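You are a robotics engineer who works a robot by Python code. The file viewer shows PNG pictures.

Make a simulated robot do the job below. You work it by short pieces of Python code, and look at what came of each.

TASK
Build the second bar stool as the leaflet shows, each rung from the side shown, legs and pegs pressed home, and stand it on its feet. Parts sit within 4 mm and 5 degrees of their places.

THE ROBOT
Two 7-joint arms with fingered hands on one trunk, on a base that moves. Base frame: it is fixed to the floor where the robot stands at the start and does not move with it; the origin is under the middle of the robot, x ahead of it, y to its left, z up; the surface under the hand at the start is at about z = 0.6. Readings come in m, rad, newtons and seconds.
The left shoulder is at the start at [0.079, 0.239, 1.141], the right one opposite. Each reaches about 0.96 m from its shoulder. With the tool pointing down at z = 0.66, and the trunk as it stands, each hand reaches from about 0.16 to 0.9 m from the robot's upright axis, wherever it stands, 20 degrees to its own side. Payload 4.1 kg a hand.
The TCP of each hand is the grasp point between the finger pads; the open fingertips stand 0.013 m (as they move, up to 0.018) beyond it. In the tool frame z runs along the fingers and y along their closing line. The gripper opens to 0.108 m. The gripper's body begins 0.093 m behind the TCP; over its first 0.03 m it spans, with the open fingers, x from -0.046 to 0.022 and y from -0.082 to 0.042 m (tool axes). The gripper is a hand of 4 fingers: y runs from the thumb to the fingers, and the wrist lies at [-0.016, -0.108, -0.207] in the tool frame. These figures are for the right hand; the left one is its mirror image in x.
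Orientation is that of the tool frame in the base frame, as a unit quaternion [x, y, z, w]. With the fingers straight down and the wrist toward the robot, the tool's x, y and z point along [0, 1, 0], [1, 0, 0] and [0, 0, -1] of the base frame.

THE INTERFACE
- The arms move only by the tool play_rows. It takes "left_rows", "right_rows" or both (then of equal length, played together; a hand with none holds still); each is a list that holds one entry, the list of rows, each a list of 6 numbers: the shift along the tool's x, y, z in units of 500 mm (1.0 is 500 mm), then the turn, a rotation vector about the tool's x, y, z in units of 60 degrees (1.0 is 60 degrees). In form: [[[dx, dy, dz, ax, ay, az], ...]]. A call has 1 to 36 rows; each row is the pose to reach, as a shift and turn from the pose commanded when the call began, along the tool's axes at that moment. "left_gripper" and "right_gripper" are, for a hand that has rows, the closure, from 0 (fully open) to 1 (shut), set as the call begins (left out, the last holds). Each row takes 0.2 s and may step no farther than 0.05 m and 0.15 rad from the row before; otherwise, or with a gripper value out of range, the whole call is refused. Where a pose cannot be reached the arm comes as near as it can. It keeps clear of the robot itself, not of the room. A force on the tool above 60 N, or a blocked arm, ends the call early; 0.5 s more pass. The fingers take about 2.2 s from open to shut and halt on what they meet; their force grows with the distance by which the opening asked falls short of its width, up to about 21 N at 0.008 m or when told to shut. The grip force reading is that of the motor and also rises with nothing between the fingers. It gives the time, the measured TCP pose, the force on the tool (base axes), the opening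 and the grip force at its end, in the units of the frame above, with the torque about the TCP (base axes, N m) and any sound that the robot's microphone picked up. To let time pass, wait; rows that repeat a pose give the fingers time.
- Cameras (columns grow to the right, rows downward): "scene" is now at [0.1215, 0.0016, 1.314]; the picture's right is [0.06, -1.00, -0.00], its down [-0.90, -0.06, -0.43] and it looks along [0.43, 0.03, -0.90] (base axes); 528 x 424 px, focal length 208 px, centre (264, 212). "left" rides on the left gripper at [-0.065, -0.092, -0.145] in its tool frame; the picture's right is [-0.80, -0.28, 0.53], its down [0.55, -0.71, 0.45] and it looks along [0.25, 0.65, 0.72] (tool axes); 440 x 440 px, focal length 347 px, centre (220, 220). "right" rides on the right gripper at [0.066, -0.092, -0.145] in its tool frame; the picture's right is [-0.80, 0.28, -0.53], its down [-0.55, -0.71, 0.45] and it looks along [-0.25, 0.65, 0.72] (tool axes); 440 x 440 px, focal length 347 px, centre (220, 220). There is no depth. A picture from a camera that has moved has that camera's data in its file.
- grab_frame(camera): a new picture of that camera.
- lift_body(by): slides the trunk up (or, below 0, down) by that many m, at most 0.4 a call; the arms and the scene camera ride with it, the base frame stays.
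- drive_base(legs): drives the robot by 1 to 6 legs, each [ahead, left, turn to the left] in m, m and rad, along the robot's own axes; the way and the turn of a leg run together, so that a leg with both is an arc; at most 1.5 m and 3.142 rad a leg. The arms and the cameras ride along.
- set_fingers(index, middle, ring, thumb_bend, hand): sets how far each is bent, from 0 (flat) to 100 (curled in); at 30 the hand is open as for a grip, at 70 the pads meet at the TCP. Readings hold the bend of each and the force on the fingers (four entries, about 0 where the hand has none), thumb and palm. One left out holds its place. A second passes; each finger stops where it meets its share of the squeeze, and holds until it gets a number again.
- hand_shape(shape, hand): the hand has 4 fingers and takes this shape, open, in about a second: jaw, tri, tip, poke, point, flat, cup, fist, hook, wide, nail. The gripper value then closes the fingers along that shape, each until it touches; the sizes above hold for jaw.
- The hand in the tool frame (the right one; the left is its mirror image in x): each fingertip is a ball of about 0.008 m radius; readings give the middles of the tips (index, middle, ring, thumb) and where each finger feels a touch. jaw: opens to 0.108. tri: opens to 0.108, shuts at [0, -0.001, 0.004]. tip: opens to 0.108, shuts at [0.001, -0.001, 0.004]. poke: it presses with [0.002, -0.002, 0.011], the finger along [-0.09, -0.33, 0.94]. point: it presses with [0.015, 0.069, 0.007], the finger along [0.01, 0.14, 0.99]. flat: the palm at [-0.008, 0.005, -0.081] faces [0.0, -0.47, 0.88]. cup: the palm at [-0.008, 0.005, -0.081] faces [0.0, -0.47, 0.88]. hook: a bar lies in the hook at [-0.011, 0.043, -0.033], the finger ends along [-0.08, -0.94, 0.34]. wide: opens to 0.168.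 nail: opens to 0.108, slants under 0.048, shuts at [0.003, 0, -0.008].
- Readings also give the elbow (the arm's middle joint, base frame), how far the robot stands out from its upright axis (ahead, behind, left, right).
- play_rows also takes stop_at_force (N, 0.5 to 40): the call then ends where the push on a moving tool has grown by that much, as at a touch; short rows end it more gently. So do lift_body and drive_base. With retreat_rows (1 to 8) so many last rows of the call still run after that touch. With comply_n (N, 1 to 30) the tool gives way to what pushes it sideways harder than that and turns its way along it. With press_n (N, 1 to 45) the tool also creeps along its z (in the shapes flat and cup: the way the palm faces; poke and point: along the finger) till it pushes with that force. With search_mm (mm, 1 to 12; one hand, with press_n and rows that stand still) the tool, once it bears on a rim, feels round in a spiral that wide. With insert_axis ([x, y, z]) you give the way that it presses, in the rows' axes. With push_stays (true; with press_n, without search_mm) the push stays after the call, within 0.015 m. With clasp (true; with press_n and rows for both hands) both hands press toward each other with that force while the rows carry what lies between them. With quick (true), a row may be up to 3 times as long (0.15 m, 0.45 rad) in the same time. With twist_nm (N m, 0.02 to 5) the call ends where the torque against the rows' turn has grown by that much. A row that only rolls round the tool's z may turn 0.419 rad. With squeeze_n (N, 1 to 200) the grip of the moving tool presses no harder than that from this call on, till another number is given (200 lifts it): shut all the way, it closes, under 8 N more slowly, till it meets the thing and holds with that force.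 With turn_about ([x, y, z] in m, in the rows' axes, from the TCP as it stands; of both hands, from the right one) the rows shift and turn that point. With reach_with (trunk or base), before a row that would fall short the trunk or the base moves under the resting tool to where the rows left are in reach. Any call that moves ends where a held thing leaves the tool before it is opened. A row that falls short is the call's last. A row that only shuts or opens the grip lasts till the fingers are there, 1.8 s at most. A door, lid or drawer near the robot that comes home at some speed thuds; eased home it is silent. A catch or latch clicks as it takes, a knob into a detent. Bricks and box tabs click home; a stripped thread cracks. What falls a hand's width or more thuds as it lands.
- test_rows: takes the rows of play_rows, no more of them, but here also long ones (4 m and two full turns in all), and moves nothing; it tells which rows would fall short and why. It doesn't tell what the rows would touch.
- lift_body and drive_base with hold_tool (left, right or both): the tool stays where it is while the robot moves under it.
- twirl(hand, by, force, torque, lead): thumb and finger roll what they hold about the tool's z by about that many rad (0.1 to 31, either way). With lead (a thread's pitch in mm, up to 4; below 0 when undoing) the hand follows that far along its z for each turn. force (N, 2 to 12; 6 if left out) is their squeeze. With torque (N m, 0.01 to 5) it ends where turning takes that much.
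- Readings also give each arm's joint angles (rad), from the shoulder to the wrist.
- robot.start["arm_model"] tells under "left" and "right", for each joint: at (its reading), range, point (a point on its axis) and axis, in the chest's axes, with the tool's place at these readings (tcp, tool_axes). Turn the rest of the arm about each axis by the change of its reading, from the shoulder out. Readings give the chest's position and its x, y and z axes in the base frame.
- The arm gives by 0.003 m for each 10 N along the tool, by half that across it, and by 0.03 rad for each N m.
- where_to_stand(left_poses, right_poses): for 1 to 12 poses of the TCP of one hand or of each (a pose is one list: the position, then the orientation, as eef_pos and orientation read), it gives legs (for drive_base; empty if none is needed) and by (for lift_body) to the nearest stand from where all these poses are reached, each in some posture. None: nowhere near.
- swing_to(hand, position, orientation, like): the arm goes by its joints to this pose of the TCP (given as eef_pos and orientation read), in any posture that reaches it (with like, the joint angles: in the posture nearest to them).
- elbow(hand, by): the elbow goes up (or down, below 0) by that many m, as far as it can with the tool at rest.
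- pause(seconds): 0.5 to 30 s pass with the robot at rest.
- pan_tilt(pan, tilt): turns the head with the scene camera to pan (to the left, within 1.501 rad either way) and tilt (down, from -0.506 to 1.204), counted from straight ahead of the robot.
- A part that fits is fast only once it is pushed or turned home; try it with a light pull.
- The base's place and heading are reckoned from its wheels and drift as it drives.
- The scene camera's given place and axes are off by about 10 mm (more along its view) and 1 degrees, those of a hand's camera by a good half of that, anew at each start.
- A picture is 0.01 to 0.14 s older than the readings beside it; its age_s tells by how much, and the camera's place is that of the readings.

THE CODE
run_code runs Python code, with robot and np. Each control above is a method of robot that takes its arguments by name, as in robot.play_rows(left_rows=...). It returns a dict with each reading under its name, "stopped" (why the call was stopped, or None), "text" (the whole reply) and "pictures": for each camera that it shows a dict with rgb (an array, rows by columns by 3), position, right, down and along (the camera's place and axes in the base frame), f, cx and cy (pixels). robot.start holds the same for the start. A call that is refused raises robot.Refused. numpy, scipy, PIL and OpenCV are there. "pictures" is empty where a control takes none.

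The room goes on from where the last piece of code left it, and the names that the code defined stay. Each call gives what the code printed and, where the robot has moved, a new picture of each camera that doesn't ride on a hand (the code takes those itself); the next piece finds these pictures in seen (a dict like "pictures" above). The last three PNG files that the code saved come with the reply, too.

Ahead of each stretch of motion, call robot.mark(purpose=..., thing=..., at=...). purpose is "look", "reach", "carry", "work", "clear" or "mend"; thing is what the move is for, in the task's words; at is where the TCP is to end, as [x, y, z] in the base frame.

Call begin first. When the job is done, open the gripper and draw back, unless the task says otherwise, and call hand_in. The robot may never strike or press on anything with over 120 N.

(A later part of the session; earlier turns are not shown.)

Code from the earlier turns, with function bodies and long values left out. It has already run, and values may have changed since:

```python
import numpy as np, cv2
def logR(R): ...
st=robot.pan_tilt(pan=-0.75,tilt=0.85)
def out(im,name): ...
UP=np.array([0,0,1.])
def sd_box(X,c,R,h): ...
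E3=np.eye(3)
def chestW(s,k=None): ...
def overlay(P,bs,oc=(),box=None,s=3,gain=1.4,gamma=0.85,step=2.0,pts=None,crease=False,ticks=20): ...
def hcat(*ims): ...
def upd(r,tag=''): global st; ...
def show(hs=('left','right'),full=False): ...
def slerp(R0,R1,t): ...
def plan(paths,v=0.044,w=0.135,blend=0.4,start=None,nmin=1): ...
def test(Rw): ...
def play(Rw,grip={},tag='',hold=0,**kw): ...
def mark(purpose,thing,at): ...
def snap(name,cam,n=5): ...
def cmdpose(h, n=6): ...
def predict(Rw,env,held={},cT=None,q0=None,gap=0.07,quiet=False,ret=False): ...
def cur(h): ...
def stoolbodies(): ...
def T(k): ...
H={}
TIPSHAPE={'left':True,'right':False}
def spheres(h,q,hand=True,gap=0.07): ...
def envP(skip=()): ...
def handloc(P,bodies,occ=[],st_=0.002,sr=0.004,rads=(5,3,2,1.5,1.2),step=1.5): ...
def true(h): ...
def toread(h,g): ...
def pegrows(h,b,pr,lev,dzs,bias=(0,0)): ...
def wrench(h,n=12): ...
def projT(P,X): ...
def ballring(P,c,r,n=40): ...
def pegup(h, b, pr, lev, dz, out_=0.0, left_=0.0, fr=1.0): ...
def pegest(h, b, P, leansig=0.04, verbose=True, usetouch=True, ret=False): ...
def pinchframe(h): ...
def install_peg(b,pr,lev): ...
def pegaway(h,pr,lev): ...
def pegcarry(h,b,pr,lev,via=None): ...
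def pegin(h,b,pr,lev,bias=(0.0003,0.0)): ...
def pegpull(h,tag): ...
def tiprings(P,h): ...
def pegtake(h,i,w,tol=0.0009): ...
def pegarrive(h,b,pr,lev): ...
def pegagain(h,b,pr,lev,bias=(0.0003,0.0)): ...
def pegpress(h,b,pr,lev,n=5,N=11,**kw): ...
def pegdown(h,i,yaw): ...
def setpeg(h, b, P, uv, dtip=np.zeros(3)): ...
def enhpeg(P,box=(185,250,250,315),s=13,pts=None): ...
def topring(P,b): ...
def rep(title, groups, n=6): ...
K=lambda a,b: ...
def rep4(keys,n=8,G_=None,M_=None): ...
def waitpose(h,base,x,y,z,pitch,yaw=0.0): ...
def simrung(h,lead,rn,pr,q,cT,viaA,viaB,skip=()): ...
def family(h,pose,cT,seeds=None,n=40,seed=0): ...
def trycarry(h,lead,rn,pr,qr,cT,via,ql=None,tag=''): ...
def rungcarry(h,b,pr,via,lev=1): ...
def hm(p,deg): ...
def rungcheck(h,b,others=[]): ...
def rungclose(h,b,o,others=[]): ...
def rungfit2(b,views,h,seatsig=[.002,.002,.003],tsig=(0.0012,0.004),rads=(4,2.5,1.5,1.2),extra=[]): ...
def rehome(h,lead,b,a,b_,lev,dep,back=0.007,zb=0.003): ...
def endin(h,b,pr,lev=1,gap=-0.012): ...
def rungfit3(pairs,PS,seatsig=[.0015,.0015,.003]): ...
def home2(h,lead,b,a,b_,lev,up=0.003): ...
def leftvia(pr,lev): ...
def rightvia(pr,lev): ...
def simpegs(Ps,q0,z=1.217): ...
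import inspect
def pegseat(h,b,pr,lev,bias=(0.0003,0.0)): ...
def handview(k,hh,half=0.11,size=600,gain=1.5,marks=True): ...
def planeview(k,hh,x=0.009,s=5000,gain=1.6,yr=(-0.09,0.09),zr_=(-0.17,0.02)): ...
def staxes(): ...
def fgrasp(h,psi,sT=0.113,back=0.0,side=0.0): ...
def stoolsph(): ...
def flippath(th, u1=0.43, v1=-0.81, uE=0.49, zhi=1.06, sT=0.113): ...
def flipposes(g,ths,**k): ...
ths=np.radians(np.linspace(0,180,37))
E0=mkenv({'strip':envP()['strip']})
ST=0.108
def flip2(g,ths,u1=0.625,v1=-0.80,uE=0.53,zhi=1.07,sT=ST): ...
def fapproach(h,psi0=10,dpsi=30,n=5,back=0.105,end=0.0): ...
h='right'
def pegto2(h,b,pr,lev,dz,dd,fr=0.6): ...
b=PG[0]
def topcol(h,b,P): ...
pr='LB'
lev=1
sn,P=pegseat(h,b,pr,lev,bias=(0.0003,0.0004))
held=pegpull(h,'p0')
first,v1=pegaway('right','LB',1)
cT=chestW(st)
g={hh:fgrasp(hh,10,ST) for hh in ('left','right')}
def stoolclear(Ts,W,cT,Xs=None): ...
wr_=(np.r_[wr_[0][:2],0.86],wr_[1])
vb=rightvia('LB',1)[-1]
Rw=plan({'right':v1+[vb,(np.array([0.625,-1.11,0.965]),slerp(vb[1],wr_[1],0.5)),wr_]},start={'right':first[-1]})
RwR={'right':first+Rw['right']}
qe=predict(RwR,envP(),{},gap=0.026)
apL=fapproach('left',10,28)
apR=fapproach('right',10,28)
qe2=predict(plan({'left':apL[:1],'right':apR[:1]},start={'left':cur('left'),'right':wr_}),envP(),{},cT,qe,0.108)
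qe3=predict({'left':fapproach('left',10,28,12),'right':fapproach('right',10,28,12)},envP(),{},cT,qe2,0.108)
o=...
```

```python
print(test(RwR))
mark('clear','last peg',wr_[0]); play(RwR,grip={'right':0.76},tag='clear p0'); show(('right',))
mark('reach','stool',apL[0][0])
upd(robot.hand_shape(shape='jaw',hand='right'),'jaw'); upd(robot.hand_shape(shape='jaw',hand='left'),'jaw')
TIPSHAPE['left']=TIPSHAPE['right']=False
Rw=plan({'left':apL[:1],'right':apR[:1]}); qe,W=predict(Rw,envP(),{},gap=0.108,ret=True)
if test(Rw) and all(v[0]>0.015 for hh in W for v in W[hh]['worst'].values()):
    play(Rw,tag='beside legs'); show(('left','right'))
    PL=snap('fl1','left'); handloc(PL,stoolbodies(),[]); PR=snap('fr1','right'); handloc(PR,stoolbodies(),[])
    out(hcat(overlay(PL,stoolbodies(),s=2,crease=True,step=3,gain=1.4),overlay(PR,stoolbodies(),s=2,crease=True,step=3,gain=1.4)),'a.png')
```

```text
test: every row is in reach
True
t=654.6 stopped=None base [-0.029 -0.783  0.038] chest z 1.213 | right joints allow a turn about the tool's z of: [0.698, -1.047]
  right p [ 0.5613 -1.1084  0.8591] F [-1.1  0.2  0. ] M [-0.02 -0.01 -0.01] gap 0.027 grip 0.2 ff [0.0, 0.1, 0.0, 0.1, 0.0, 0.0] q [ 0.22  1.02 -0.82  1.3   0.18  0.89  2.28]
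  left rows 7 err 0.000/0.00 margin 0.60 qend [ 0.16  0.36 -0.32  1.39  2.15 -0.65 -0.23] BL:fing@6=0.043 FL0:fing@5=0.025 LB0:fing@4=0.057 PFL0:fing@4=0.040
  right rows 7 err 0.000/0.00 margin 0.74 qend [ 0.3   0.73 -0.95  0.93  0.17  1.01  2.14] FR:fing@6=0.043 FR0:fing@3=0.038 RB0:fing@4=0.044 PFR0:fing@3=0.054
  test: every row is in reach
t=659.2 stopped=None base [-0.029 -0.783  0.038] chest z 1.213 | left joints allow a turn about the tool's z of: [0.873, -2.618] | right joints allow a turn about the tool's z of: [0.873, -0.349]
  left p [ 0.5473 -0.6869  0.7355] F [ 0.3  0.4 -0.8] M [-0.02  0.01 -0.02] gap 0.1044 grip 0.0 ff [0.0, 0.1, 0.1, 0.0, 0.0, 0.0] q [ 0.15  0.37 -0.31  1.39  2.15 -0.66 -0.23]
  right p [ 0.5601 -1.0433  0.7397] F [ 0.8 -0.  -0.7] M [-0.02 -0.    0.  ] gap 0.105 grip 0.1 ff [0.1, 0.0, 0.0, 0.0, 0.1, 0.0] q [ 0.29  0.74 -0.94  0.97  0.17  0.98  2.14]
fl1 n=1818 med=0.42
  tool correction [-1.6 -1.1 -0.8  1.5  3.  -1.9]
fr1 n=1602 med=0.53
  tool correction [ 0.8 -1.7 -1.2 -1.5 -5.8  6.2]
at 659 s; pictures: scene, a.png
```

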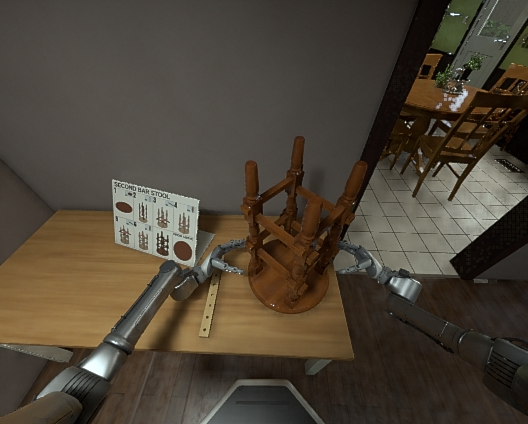

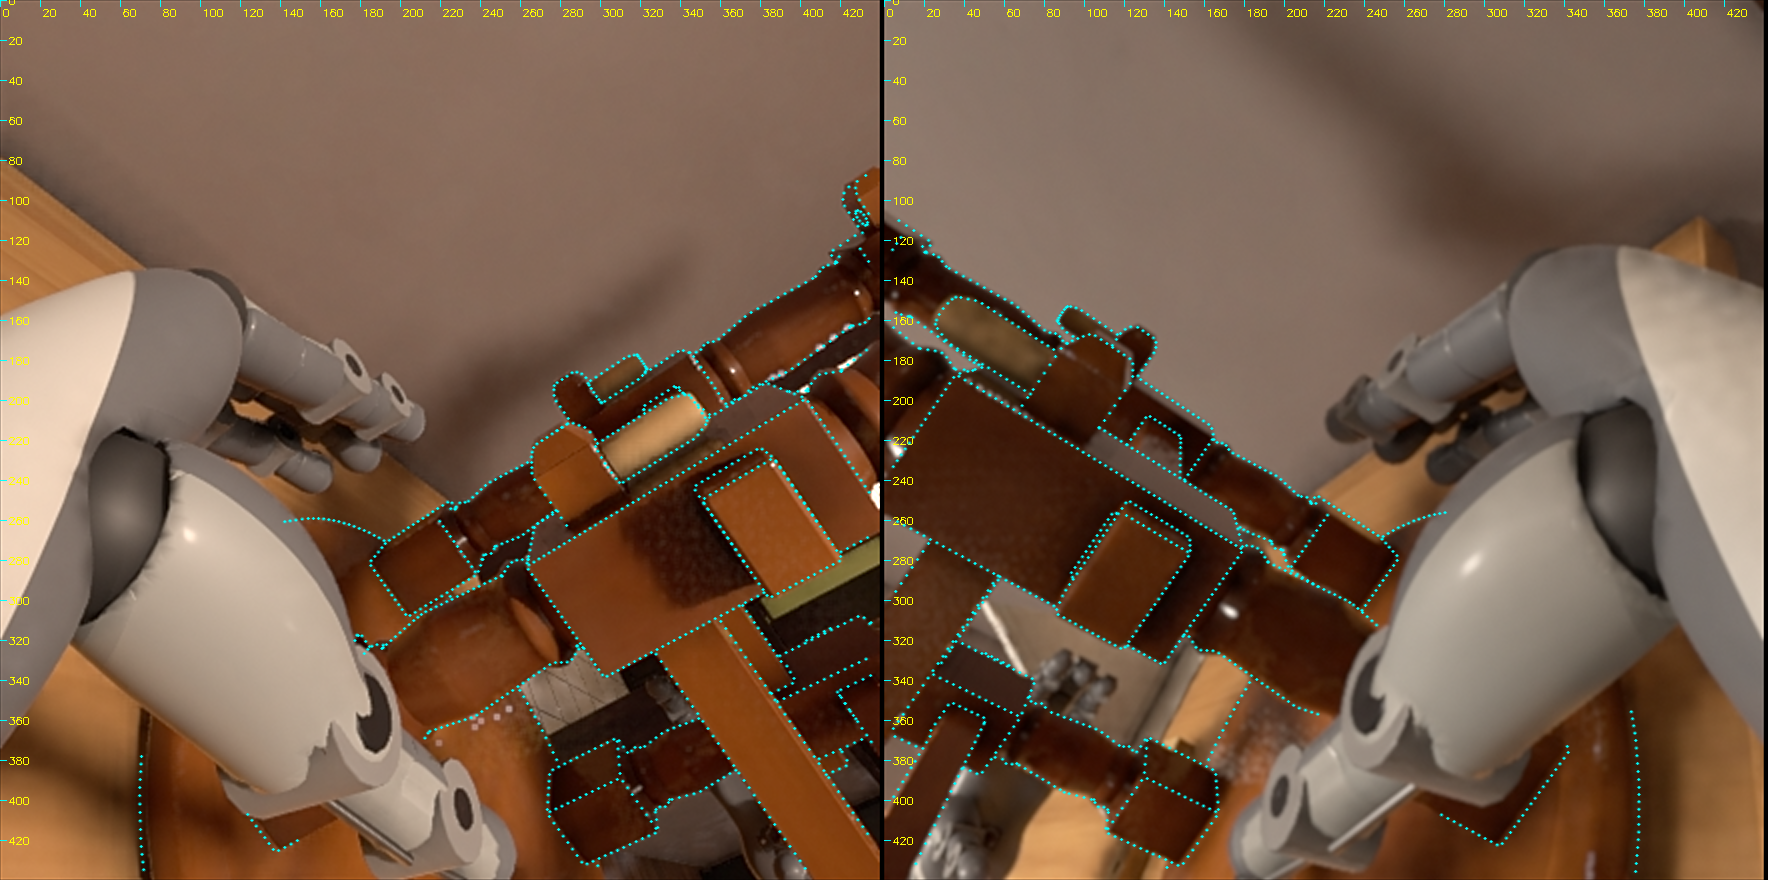

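```python
def fap(h): return [toread(h,fgrasp(h,10+28*t,ST,0.022+0.083*t)) for t in (0.75,0.5,0.25,0.0)]
Rw=plan({hh:fap(hh) for hh in ('left','right')},v=0.02,w=0.08); qe,W=predict(Rw,envP(),{},gap=0.108,ret=True)
if test(Rw):
    mark('reach','stool',fgrasp('left',10,ST)[0]); play(Rw,tag='over legs'); show(('left','right'))
    PL=snap('fl2','left'); handloc(PL,stoolbodies(),[]); PR=snap('fr2','right'); handloc(PR,stoolbodies(),[])
    def barin(h):
        tp,tR=true(h); c,eu,ev,Lp,Rp=staxes(); p=(Rp if h=='right' else Lp); s=(tp-p)[2]; r=tR.T@(p+UP*s-tp); print('  %s: TCP at s=%.4f, leg centre in tool y %.1f z %.1f, leg axis in tool'%(h,s,r[1]*1000,r[2]*1000),(tR.T@UP).round(3)); return r
    barin('left'); barin('right')
    out(hcat(overlay(PL,stoolbodies(),s=2,crease=True,step=3,gain=1.4),overlay(PR,stoolbodies(),s=2,crease=True,step=3,gain=1.4)),'a.png')
```

```text
left rows 8 err 0.000/0.00 margin 0.67 qend [ 0.46  0.27 -0.42  0.98  2.15 -1.1  -0.28] table:wr@0=0.059 leaf:wr@7=0.053 seat:palm@7=0.056 BL:palm@7=-0.002 FL0:palm@7=0.012 LB0:fing@7=0.053 PFL0:palm@7=0.030 strip:wr@7=0.044
  right rows 8 err 0.000/0.00 margin 0.33 qend [ 0.6   0.49 -1.33  0.36  0.09  1.54  2.25] seat:palm@7=0.057 FR:palm@7=-0.002 FR0:palm@7=0.046 RB0:fing@7=0.016
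  test: every row is in reach
t=661.8 stopped=None base [-0.029 -0.783  0.038] chest z 1.212 | left joints allow a turn about the tool's z of: [0.349, -2.094] | right joints allow a turn about the tool's z of: [0.873, 0.0]
  left p [ 0.5335 -0.7731  0.7394] F [ 0.4  0.6 -0.1] M [-0.   -0.03 -0.01] gap 0.1044 grip 0.0 ff [0.1, 0.1, 0.0, 0.1, 0.0, 0.1] q [ 0.44  0.27 -0.4   1.02  2.13 -1.09 -0.26]
  right p [ 0.5388 -0.9675  0.7379] F [ 0.   0.1 -0.4] M [ 0.02 -0.02 -0.01] gap 0.105 grip 0.0 ff [0.1, 0.0, 0.1, 0.0, 0.0, 0.1] q [ 0.58  0.55 -1.29  0.48  0.05  1.48  2.25]
fl2 n=2265 med=0.44
  tool correction [-0.2  0.9 -0.8  3.3  0.2 -1.7]
fr2 n=1933 med=0.50
  tool correction [ 0.3  0.2 -0.5 -0.3 -4.3  4.8]
  left: TCP at s=0.1090, leg centre in tool y 0.0 z -39.7, leg axis in tool [-1.     0.     0.008]
  right: TCP at s=0.1076, leg centre in tool y 3.5 z -38.3, leg axis in tool [ 1.    -0.003  0.001]
at 662 s; pictures: scene, a.png
```

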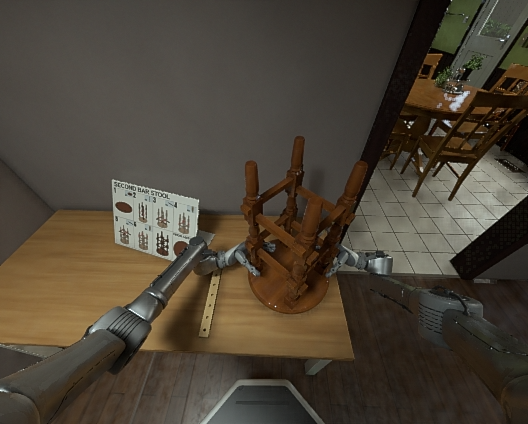

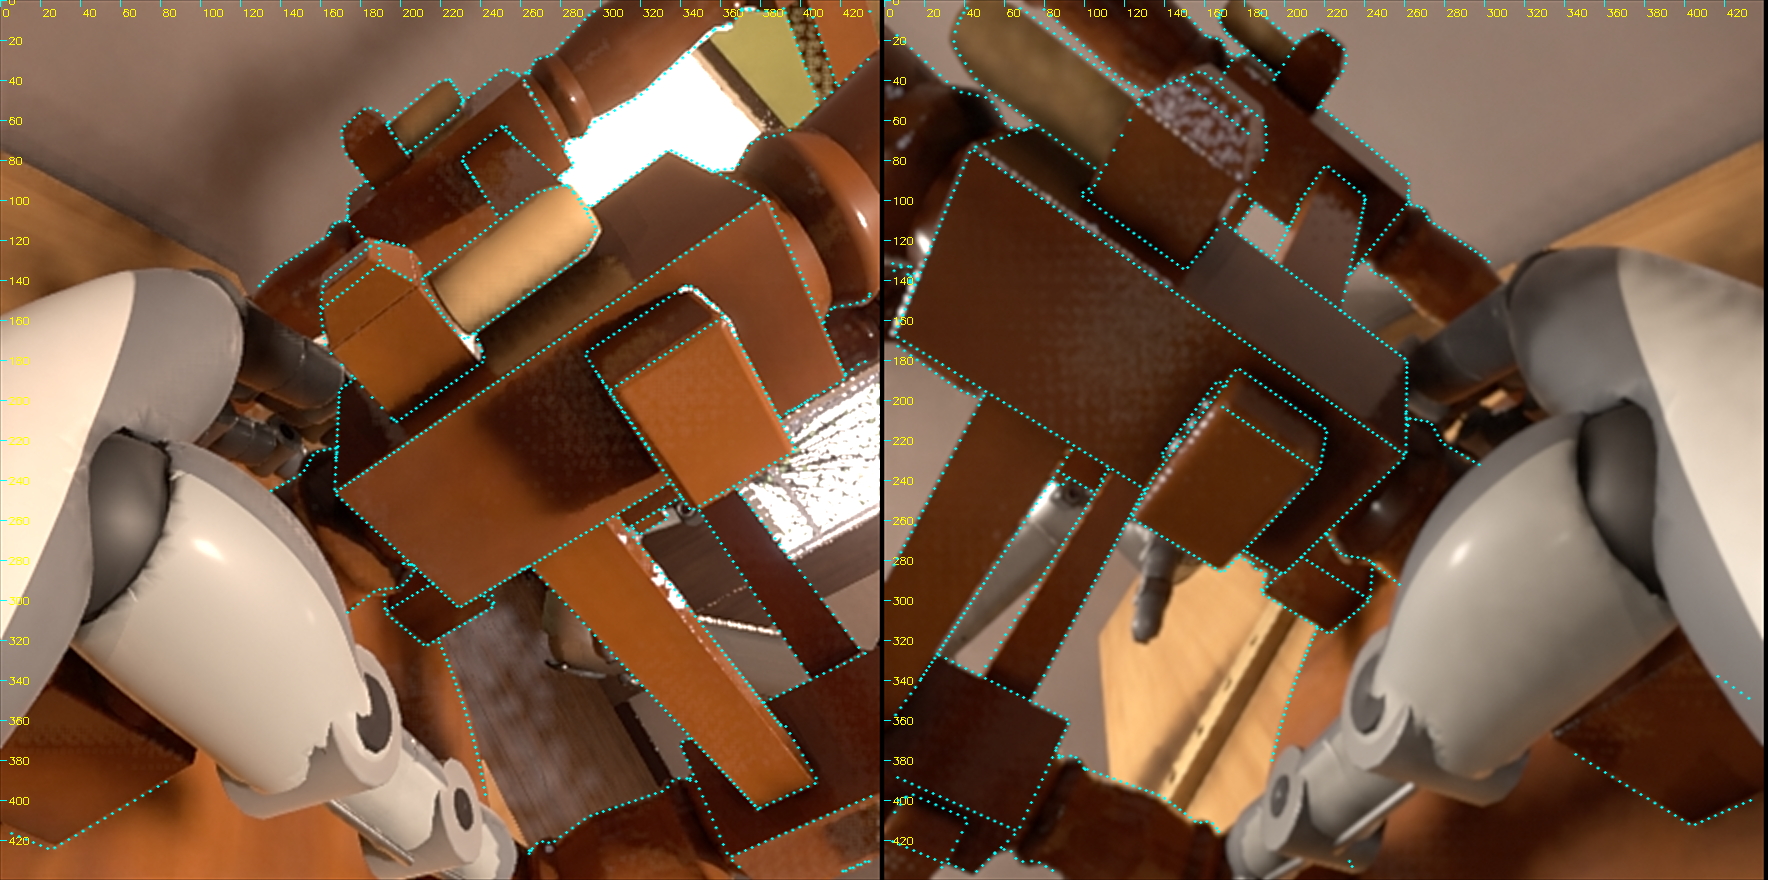

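```python
Rw={hh:[toread(hh,fgrasp(hh,10,ST,bk)) for bk in (0.016,0.010,0.006,0.003,0.0,-0.002,-0.004,-0.006)] for hh in ('left','right')}
mark('reach','stool',fgrasp('left',10,ST)[0]); play(Rw,tag='palms on',stop_at_force=3); show(('left','right'),True)
PL=snap('fl3','left'); handloc(PL,stoolbodies(),[]); PR=snap('fr3','right'); handloc(PR,stoolbodies(),[])
barin('left'); barin('right')
out(hcat(overlay(PL,stoolbodies(),s=2,crease=True,step=3,gain=1.4),overlay(PR,stoolbodies(),s=2,crease=True,step=3,gain=1.4)),'a.png')
```

```text
t=663.8 stopped=None base [-0.029 -0.783  0.04 ] chest z 1.211 | left joints allow a turn about the tool's z of: [0.349, -2.269] | right joints allow a turn about the tool's z of: [1.047, -0.175]
  left p [ 0.5217 -0.7965  0.738 ] F [1.6 1.8 0.5] M [-0.04  0.02 -0.01] gap 0.1044 grip 0.0 ff [0.0, 0.1, 0.0, 0.0, 0.1, 2.2] q [ 0.42  0.26 -0.45  1.08  2.12 -1.03 -0.25]
     tips [[-0.0082, 0.0614, 0.0031], [0.0099, 0.0621, 0.004], [0.0268, 0.0615, 0.0004], [0.0069, -0.0622, 0.0019]] bend [30.0, 30.0, 30.0, 33.0]
  right p [ 0.5287 -0.941   0.7365] F [ 2.2 -0.4  0.5] M [0.06 0.03 0.13] gap 0.105 grip 0.1 ff [0.1, 0.0, 0.0, 0.0, 0.1, 1.9] q [ 0.54  0.59 -1.25  0.66  0.02  1.35  2.25]
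     tips [[0.0085, 0.0566, 0.0047], [-0.0101, 0.0619, 0.0044], [-0.0286, 0.0627, 0.0006], [-0.0069, -0.0607, 0.0023]] bend [32.0, 30.0, 30.0, 33.0]
fl3 n=2447 med=0.48
  tool correction [ 0.5 -0.7 -1.   1.9  1.  -1.1]
fr3 n=1779 med=0.50
  tool correction [ 0.7 -0.4 -0.3 -1.1 -4.3  5.1]
  left: TCP at s=0.1069, leg centre in tool y 2.1 z -65.8, leg axis in tool [-1.     0.002 -0.004]
  right: TCP at s=0.1066, leg centre in tool y 0.1 z -66.6, leg axis in tool [ 1.    -0.004  0.001]
at 664 s; pictures: scene, a.png
```

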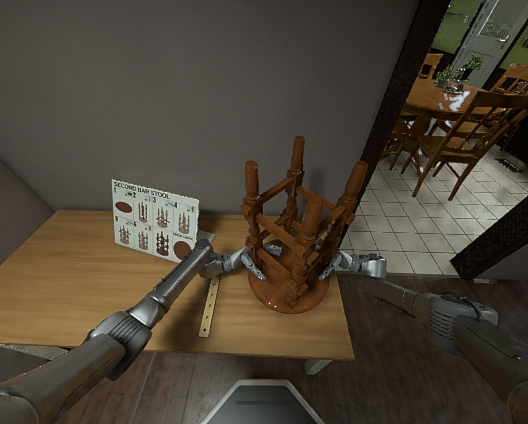

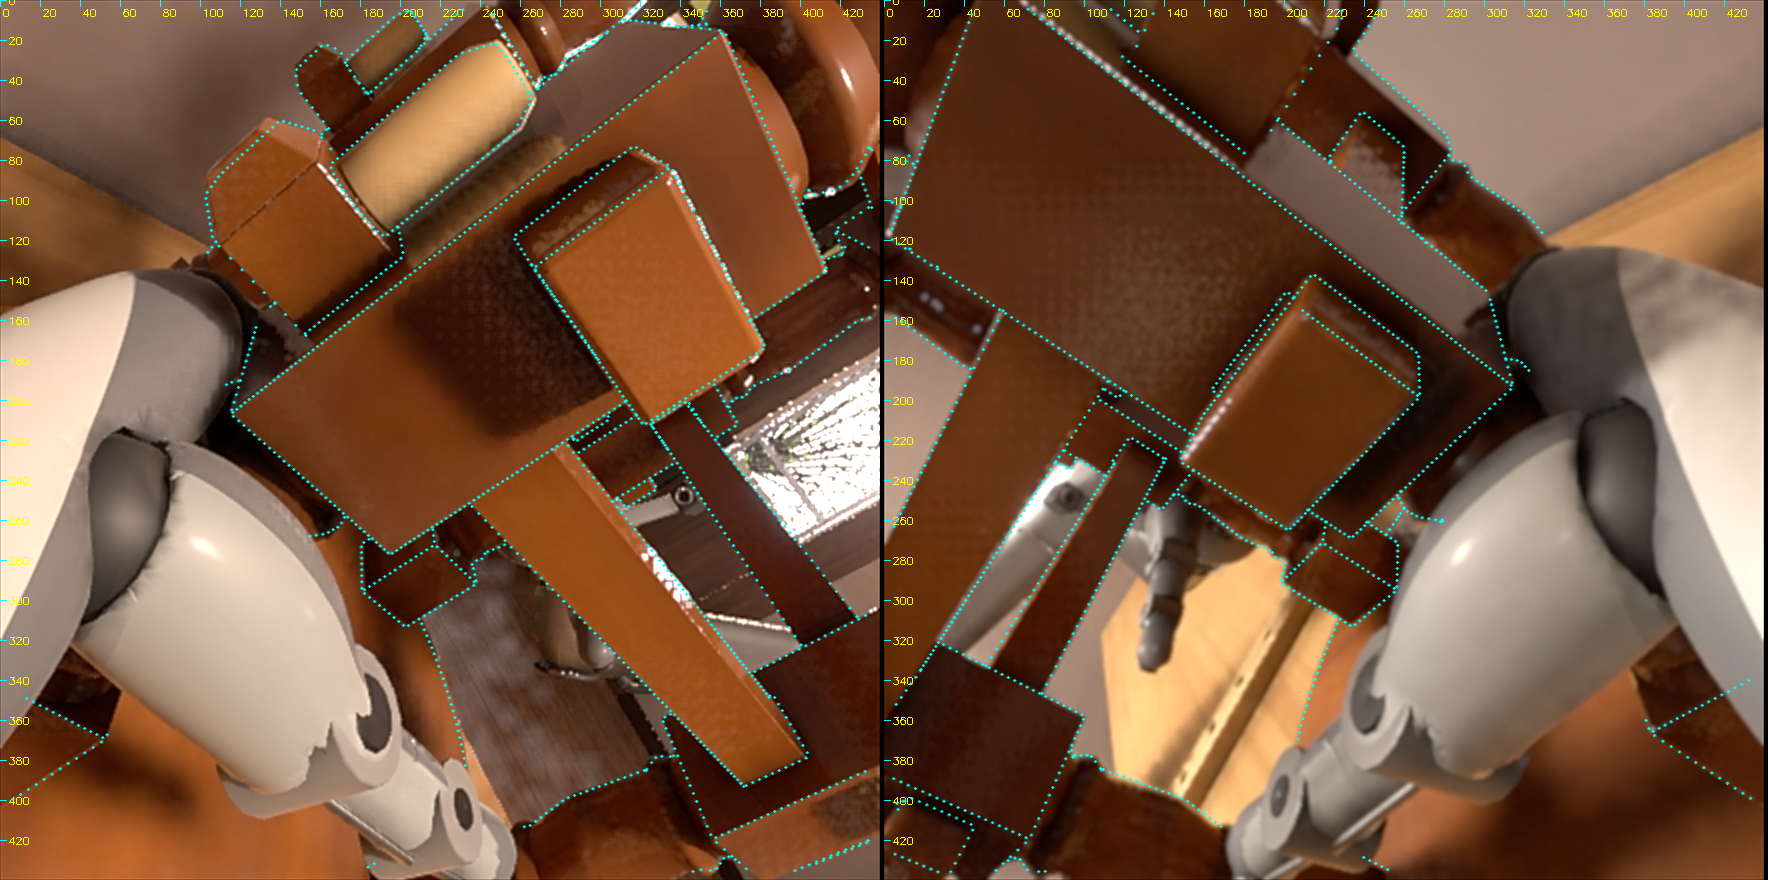

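```python
mark('reach','stool',cur('left')[0])
upd(robot.set_fingers(index=100,middle=100,ring=100,hand='left'),'curl L'); show(('left',),True)
upd(robot.set_fingers(index=100,middle=100,ring=100,hand='right'),'curl R'); show(('left','right'),True)
PL=snap('fl4','left'); handloc(PL,stoolbodies(),[]); PR=snap('fr4','right'); handloc(PR,stoolbodies(),[])
barin('left'); barin('right')
out(hcat(overlay(PL,stoolbodies(),s=2,crease=True,step=3,gain=1.4),overlay(PR,stoolbodies(),s=2,crease=True,step=3,gain=1.4)),'a.png')
```

```text
t=665.1 stopped=None base [-0.029 -0.783  0.038] chest z 1.211 | left_mean force: [0.83, 2.64, 0.39] | right_mean force: [2.56, 0.51, 0.34]
  left p [ 0.5216 -0.7966  0.7381] F [0.7 2.3 0.7] M [ 0.03  0.02 -0.01] gap 0.0714 grip 1.1 ff [0.0, 0.1, 0.0, 0.0, 0.2, 2.8] q [ 0.42  0.26 -0.45  1.09  2.12 -1.03 -0.25]
     tips [[-0.0096, 0.0223, 0.0084], [0.0107, 0.0213, -0.001], [0.0317, 0.0213, -0.0005], [0.0069, -0.0622, 0.0019]] bend [55.0, 63.0, 60.0, 33.0]
t=666.5 stopped=None base [-0.029 -0.783  0.038] chest z 1.212 | left_mean force: [3.31, 1.64, 0.2] | left_touch: [[-0.0104, 0.0189, -0.0626], None, None, None] | right_mean force: [2.6, 0.56, 0.01]
  left p [ 0.5203 -0.7969  0.7378] F [ 4.5 -1.6 -0.3] M [-0.02  0.01 -0.31] gap 0.0363 grip 2.6 ff [3.6, 0.1, 0.2, 0.1, 0.0, 2.5] q [ 0.42  0.26 -0.46  1.08  2.12 -1.04 -0.25]
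     tips [[-0.0051, -0.013, -0.0084], [0.011, -0.0154, -0.0341], [0.0262, -0.0201, -0.0301], [0.0069, -0.0622, 0.0019]] bend [78.0, 86.0, 84.0, 33.0]
  right p [ 0.5283 -0.9413  0.7364] F [2.1 0.3 0.2] M [-0.02  0.01  0.12] gap 0.0628 grip 1.4 ff [0.0, 0.0, 0.0, 0.0, 0.0, 2.3] q [ 0.54  0.59 -1.25  0.66  0.02  1.35  2.25]
     tips [[0.0093, 0.0156, 0.0073], [-0.0107, 0.0191, -0.0004], [-0.0315, 0.0184, -0.0021], [-0.0069, -0.0607, 0.0023]] bend [60.0, 65.0, 64.0, 33.0]
fl4 n=2318 med=0.47
  tool correction [ 0.1  1.1 -1.  -0.3 -0.2 -1.3]
fr4 n=1694 med=0.49
  tool correction [ 0.7 -0.3 -0.3 -1.  -5.5  5. ]
  left: TCP at s=0.1071, leg centre in tool y 0.8 z -66.6, leg axis in tool [-1.     0.001 -0.004]
  right: TCP at s=0.1065, leg centre in tool y 0.3 z -66.6, leg axis in tool [ 1.    -0.004  0.001]
at 666 s; pictures: scene, a.png
```

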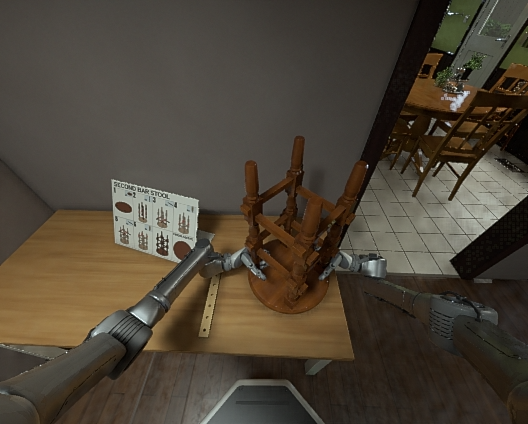

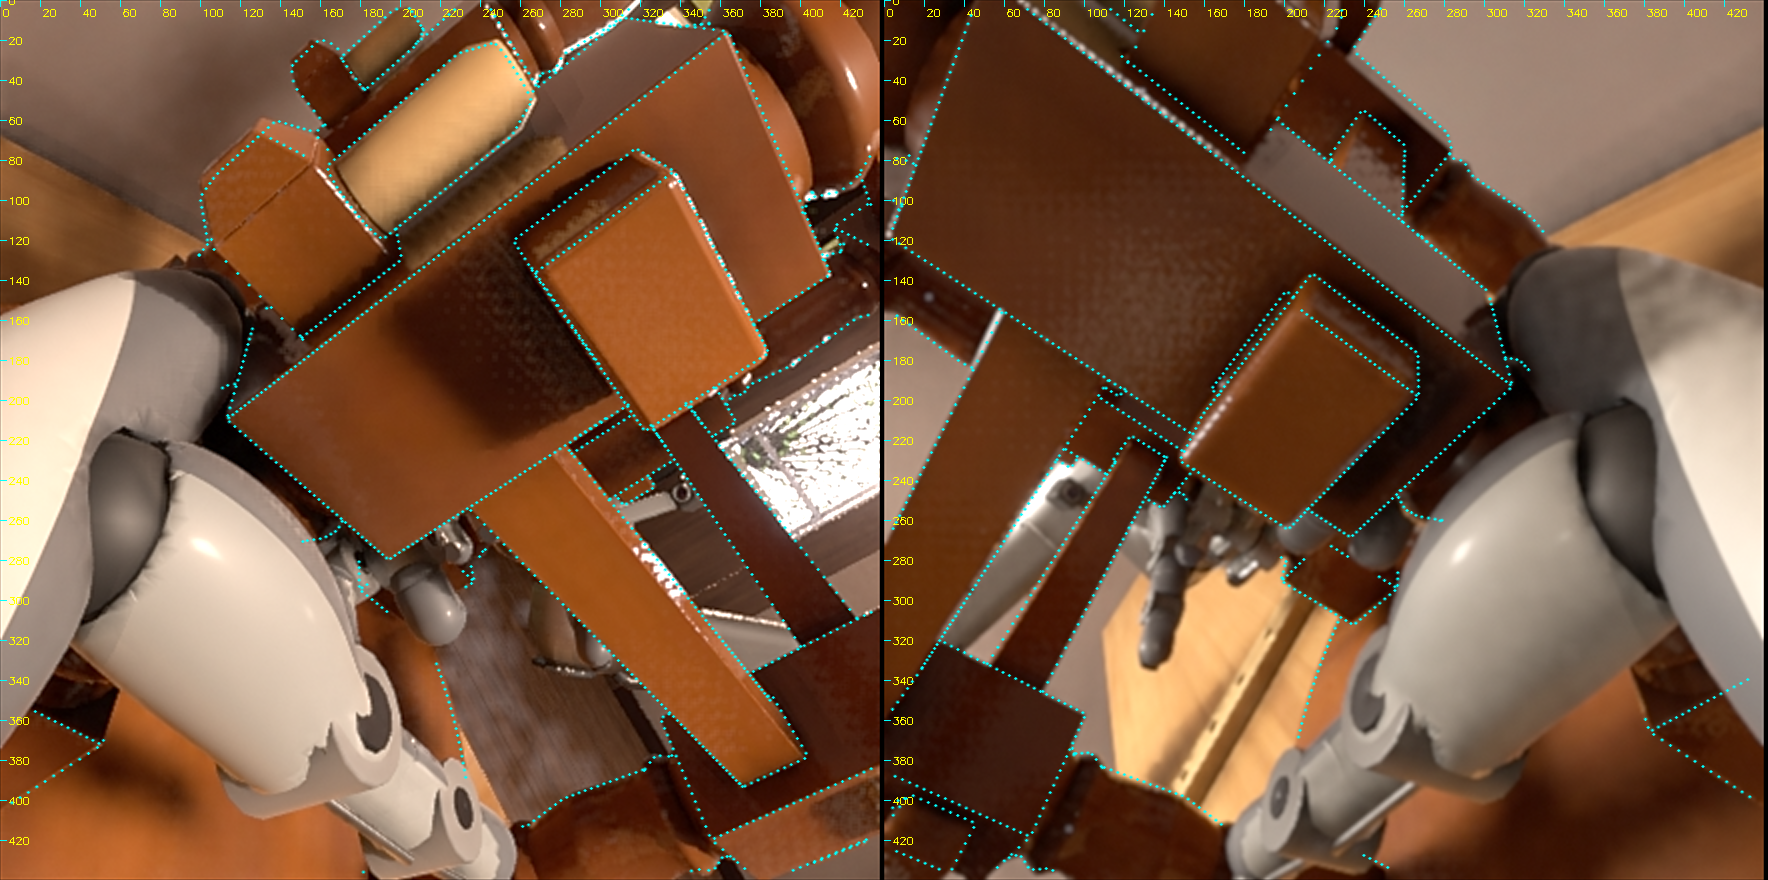

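```python
upd(robot.pause(seconds=0.6),'settle'); show(('left','right'),True)
PL=snap('fl5','left'); handloc(PL,stoolbodies(),[]); PR=snap('fr5','right'); handloc(PR,stoolbodies(),[])
barin('left'); barin('right')
out(hcat(overlay(PL,stoolbodies(),s=2,crease=True,step=3,gain=1.4),overlay(PR,stoolbodies(),s=2,crease=True,step=3,gain=1.4)),'a.png')
```

```text
t=667.1 stopped=None base [-0.029 -0.783  0.038] chest z 1.212 | left_mean force: [6.83, 0.68, -0.17] | left_touch: [[-0.0101, 0.0168, -0.0622], None, [0.0312, 0.0173, -0.0617], None] | right_mean force: [1.89, 0.49, 0.56] | right_touch: [[0.01, 0.018, -0.0608], None, None, None]
  left p [ 0.524  -0.7976  0.7387] F [ 9.2 -4.1 -0.4] M [-0.26 -0.13 -0.61] gap 0.0343 grip 6.0 ff [0.7, 0.0, 8.9, 0.1, 0.1, 2.3] q [ 0.43  0.25 -0.45  1.06  2.13 -1.05 -0.26]
     tips [[-0.0047, -0.0145, -0.0116], [0.0109, -0.0187, -0.0468], [0.0249, -0.027, -0.0436], [0.0063, -0.062, 0.001]] bend [79.0, 93.0, 90.0, 22.0]
  right p [ 0.5286 -0.9412  0.7362] F [ 1.1 -0.1  0.7] M [-0.06 -0.01  0.13] gap 0.0493 grip 1.5 ff [0.5, 0.1, 0.0, 0.0, 0.0, 1.7] q [ 0.54  0.59 -1.25  0.67  0.01  1.35  2.25]
     tips [[0.0073, 0.0028, 0.003], [-0.0113, -0.0007, -0.0128], [-0.0274, -0.0017, -0.0121], [-0.0069, -0.0607, 0.0023]] bend [71.0, 76.0, 75.0, 33.0]
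fl5 n=2290 med=0.46
  tool correction [ 0.8 -1.6  0.6 -0.7 -0.  -2.7]
fr5 n=1649 med=0.51
  tool correction [ 0.8 -0.3 -0.2 -1.3 -5.1  4.6]
  left: TCP at s=0.1073, leg centre in tool y -0.4 z -67.3, leg axis in tool [-1.     0.006 -0.001]
  right: TCP at s=0.1063, leg centre in tool y -0.0 z -66.6, leg axis in tool [ 1.    -0.004  0.001]
at 667 s; pictures: scene, a.png
```

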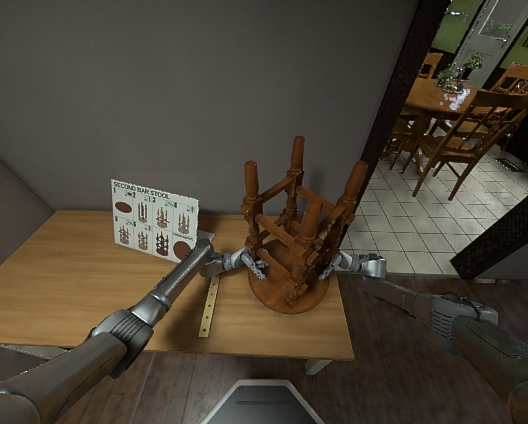

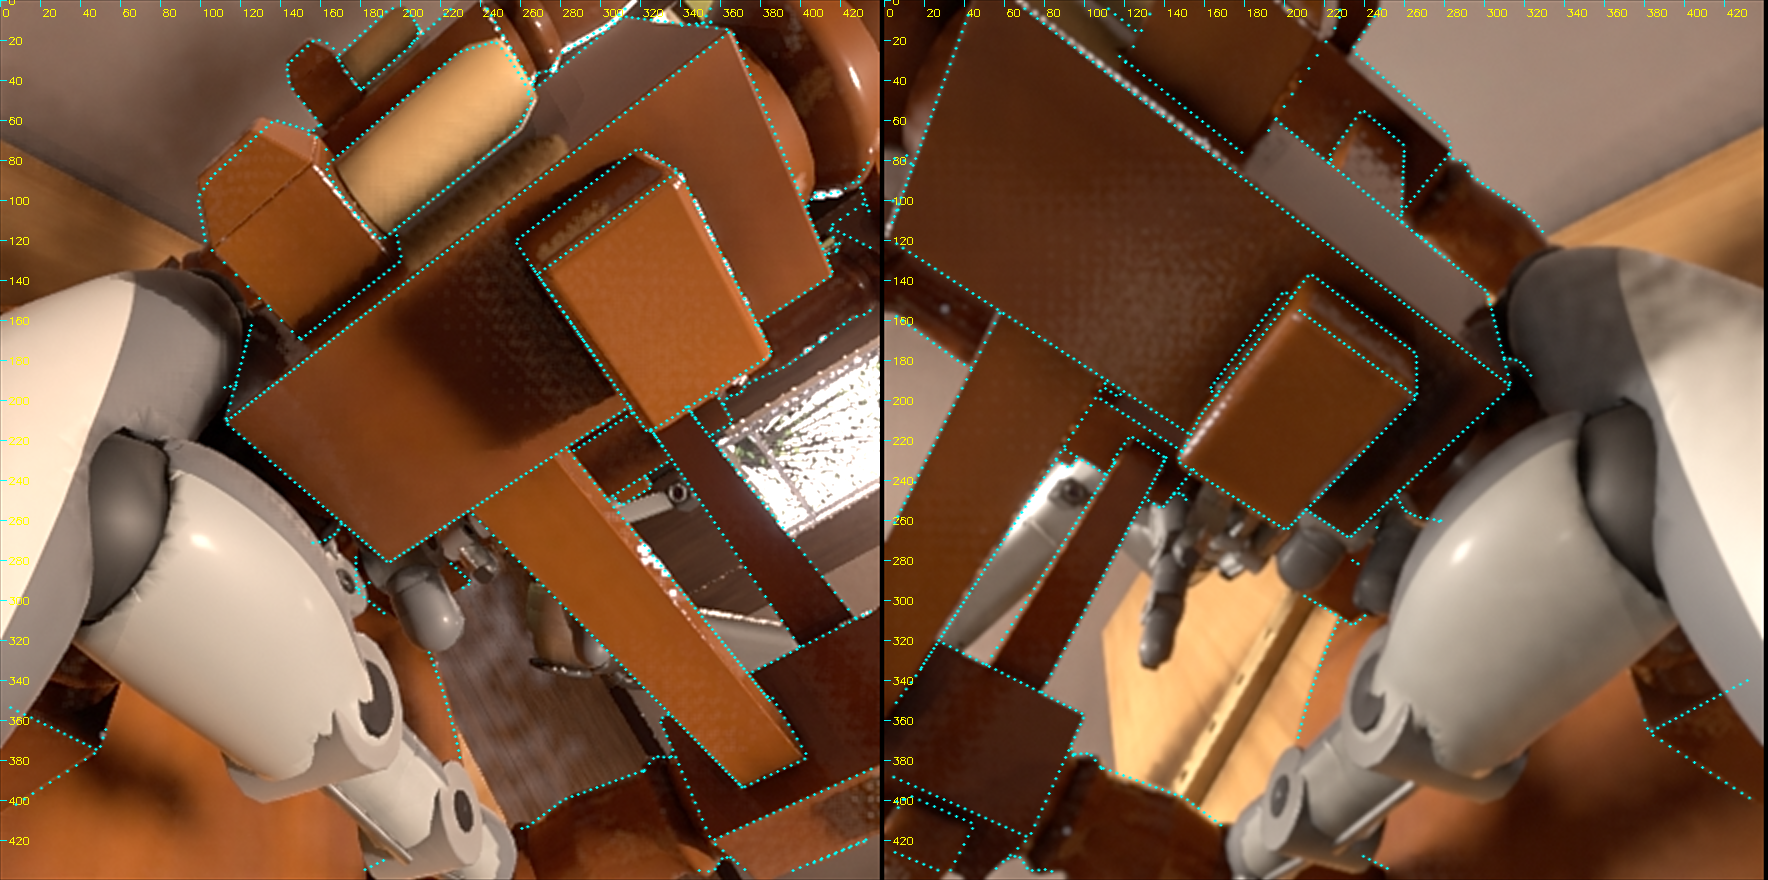

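```python
upd(robot.set_fingers(thumb_bend=100,hand='left'),'thumb L'); show(('left','right'),True)
upd(robot.set_fingers(thumb_bend=100,hand='right'),'thumb R'); show(('left','right'),True)
upd(robot.pause(seconds=1.2),'settle'); show(('left','right'),True)
PL=snap('fl6','left'); handloc(PL,stoolbodies(),[]); PR=snap('fr6','right'); handloc(PR,stoolbodies(),[])
barin('left'); barin('right')
out(hcat(overlay(PL,stoolbodies(),s=2,crease=True,step=3,gain=1.4),overlay(PR,stoolbodies(),s=2,crease=True,step=3,gain=1.4)),'a.png')
```

```text
t=668.4 stopped=None base [-0.029 -0.783  0.04 ] chest z 1.212 | left_mean force: [7.23, -0.93, 0.03] | left_touch: [[-0.0083, 0.0192, -0.0587], [0.008, -0.0175, -0.0547], [0.0303, 0.0179, -0.0634], [-0.0066, -0.0177, -0.0699]] | right_mean force: [2.73, 1.23, -0.21] | right_touch: [None, None, [-0.0314, 0.0164, -0.0626], None]
  left p [ 0.5218 -0.7972  0.7384] F [ 2.9 -2.1  0.4] M [-0.45 -0.45 -0.1 ] gap 0.004 grip 28.7 ff [0.9, 9.5, 18.0, 0.0, 21.0, 8.2] q [ 0.42  0.25 -0.44  1.07  2.13 -1.05 -0.27]
     tips [[-0.0056, -0.0156, -0.0152], [0.0096, -0.0155, -0.0509], [0.0245, -0.0249, -0.0469], [0.001, -0.0191, 0.0027]] bend [80.0, 94.0, 91.0, 21.0]
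  right p [ 0.528  -0.9391  0.737 ] F [7.3 0.9 0.4] M [ 0.22 -0.06  0.38] gap 0.0393 grip 4.1 ff [0.0, 0.1, 6.1, 0.0, 0.1, 3.0] q [ 0.55  0.58 -1.25  0.66  0.02  1.35  2.25]
     tips [[0.0053, -0.0096, -0.0049], [-0.0107, -0.0208, -0.0452], [-0.0248, -0.0268, -0.0447], [-0.0069, -0.0607, 0.0023]] bend [76.0, 92.0, 90.0, 33.0]
t=669.7 stopped=None base [-0.029 -0.783  0.038] chest z 1.212 | left_mean force: [3.18, -1.44, -0.12] | left_touch: [None, [0.008, -0.0181, -0.0544], [0.0309, 0.0178, -0.0629], [-0.0061, -0.0181, -0.0683]] | right_mean force: [5.17, 4.96, -0.04] | right_touch: [None, [-0.0092, -0.0137, -0.0562], [-0.0315, 0.0162, -0.0641], [0.0094, -0.0181, -0.0755]]
  left p [ 0.5217 -0.7972  0.7385] F [ 2.4 -2.2 -0.4] M [-0.53 -0.46 -0.07] gap 0.0041 grip 34.6 ff [0.0, 11.4, 19.8, 0.0, 26.9, 10.4] q [ 0.42  0.25 -0.44  1.07  2.13 -1.05 -0.28]
     tips [[-0.0062, -0.0132, -0.0154], [0.0104, -0.0147, -0.0504], [0.0253, -0.0253, -0.0483], [0.0003, -0.0177, 0.0035]] bend [80.0, 94.0, 91.0, 15.0]
  right p [ 0.5288 -0.9386  0.7374] F [ 5.1  1.8 -0.3] M [ 0.36 -0.17  0.29] gap 0.0002 grip 15.9 ff [0.0, 6.9, 10.5, 0.0, 5.8, 8.4] q [ 0.55  0.58 -1.25  0.65  0.02  1.36  2.24]
     tips [[0.0062, -0.0026, -0.0027], [-0.0099, -0.0155, -0.0515], [-0.0256, -0.0273, -0.0497], [0.0008, -0.0114, 0.0024]] bend [75.0, 95.0, 92.0, 63.0]
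t=670.9 stopped=None base [-0.029 -0.783  0.038] chest z 1.212 | left_mean force: [3.21, -1.09, -0.16] | left_touch: [None, [0.0079, -0.0187, -0.0553], [0.0309, 0.0174, -0.0623], [-0.0064, -0.0184, -0.0694]] | right_mean force: [4.47, 4.77, 0.13] | right_touch: [None, [-0.0098, -0.0141, -0.0557], [-0.0309, 0.0156, -0.0639], [0.009, -0.0185, -0.0754]]
  left p [ 0.5217 -0.7972  0.7385] F [ 1.2 -2.6  0. ] M [-0.56 -0.48 -0.04] gap 0.004 grip 33.6 ff [0.0, 11.3, 19.8, 0.0, 26.9, 10.4] q [ 0.42  0.25 -0.44  1.07  2.13 -1.05 -0.28]
     tips [[-0.0061, -0.0126, -0.0156], [0.0104, -0.0147, -0.0504], [0.0253, -0.0253, -0.0483], [0.0001, -0.0176, 0.0031]] bend [80.0, 94.0, 91.0, 15.0]
  right p [ 0.5288 -0.9386  0.7374] F [6.1 3.2 0.6] M [ 0.39 -0.21  0.3 ] gap 0.0002 grip 15.3 ff [0.0, 7.0, 10.4, 0.0, 5.4, 8.4] q [ 0.55  0.58 -1.25  0.65  0.02  1.36  2.24]
     tips [[0.0062, -0.0026, -0.0027], [-0.0099, -0.0155, -0.0515], [-0.0256, -0.0273, -0.0497], [0.0008, -0.0114, 0.0024]] bend [75.0, 95.0, 92.0, 63.0]
fl6 n=2378 med=0.43
  tool correction [ 0.4 -0.3  0.4 -0.2 -1.3 -0.4]
fr6 n=1645 med=0.49
  tool correction [ 0.5 -0.8 -0.4 -2.5 -4.8  2.8]
  left: TCP at s=0.1075, leg centre in tool y 1.4 z -67.8, leg axis in tool [-1.     0.023  0.004]
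  right: TCP at s=0.1073, leg centre in tool y -1.3 z -68.5, leg axis in tool [1.   0.01 0.01]
at 671 s; pictures: scene, a.png
```

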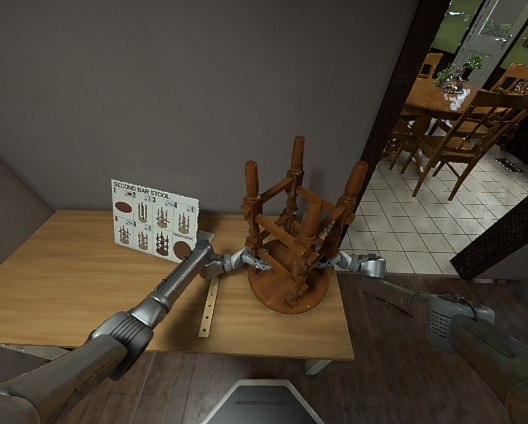

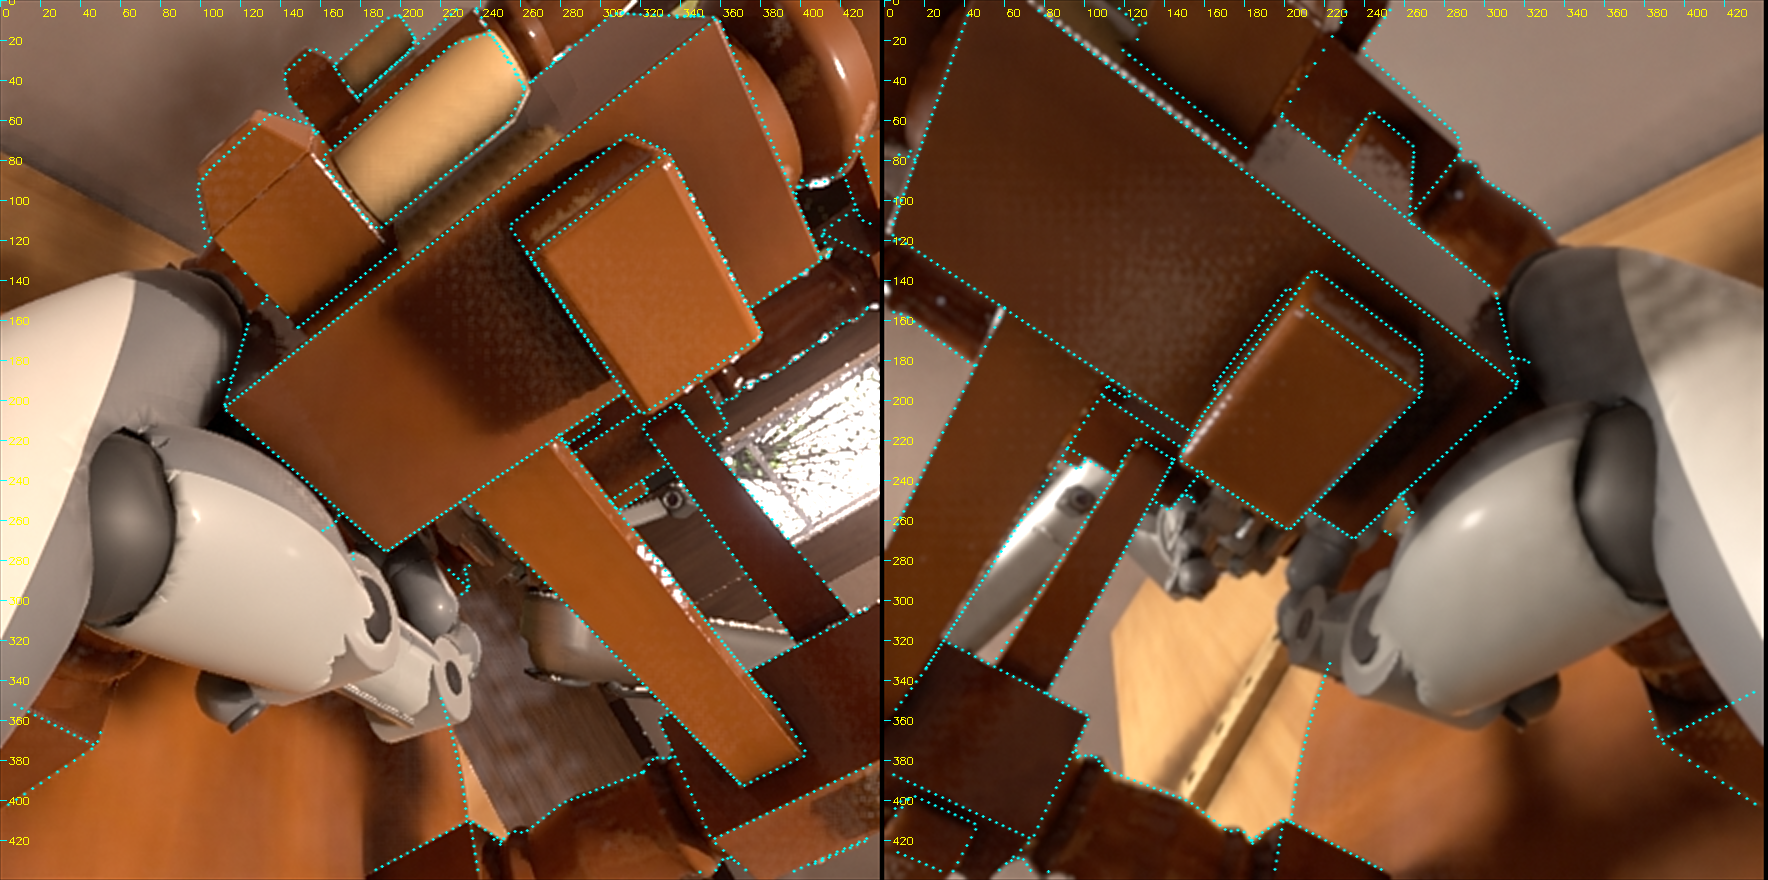

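```python
mark('mend','stool, firmer right grip',cur('right')[0])
upd(robot.set_fingers(thumb_bend=50,hand='right'),'thumb R off'); show(('right',),True)
upd(robot.set_fingers(index=100,hand='right'),'index R'); show(('right',),True)
```

```text
t=671.8 stopped=None base [-0.029 -0.783  0.038] chest z 1.212 | left_mean force: [3.07, -1.19, -0.14] | left_touch: [None, [0.0079, -0.0184, -0.0549], [0.0306, 0.0176, -0.0631], [-0.0059, -0.018, -0.0691]] | right_mean force: [4.65, 5.22, 0.2] | right_touch: [None, [-0.0098, -0.0145, -0.0557], [-0.0312, 0.0164, -0.0642], None]
  right p [ 0.5289 -0.9384  0.7374] F [7.3 3.4 0.1] M [ 0.32 -0.1   0.36] gap 0.0092 grip 11.7 ff [0.1, 7.8, 8.2, 0.0, 0.0, 7.7] q [ 0.55  0.58 -1.25  0.65  0.02  1.36  2.24]
     tips [[0.0056, -0.0093, -0.0056], [-0.0103, -0.0182, -0.0514], [-0.0241, -0.0264, -0.0497], [-0.0024, -0.03, 0.0017]] bend [76.0, 95.0, 92.0, 42.0]
t=673.1 stopped=None base [-0.029 -0.783  0.038] chest z 1.212 | left_mean force: [2.95, -1.04, 0.0] | left_touch: [None, [0.0076, -0.0179, -0.0555], [0.0314, 0.0181, -0.0627], [-0.006, -0.0178, -0.0691]] | right_mean force: [4.68, 5.16, 0.14] | right_touch: [None, [-0.0095, -0.0139, -0.0553], [-0.0318, 0.016, -0.0642], [0.0088, -0.0186, -0.0745]]
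  right p [ 0.5288 -0.9385  0.7374] F [5.4 2.4 0.2] M [ 0.32 -0.09  0.39] gap 0.0157 grip 12.3 ff [0.0, 7.8, 8.7, 0.1, 1.2, 7.6] q [ 0.55  0.58 -1.25  0.65  0.02  1.37  2.24]
     tips [[0.0031, -0.0155, -0.0159], [-0.0103, -0.0182, -0.0514], [-0.0241, -0.0264, -0.0497], [-0.0043, -0.0391, 0.0035]] bend [81.0, 95.0, 92.0, 12.0]
at 673 s; pictures: scene
```

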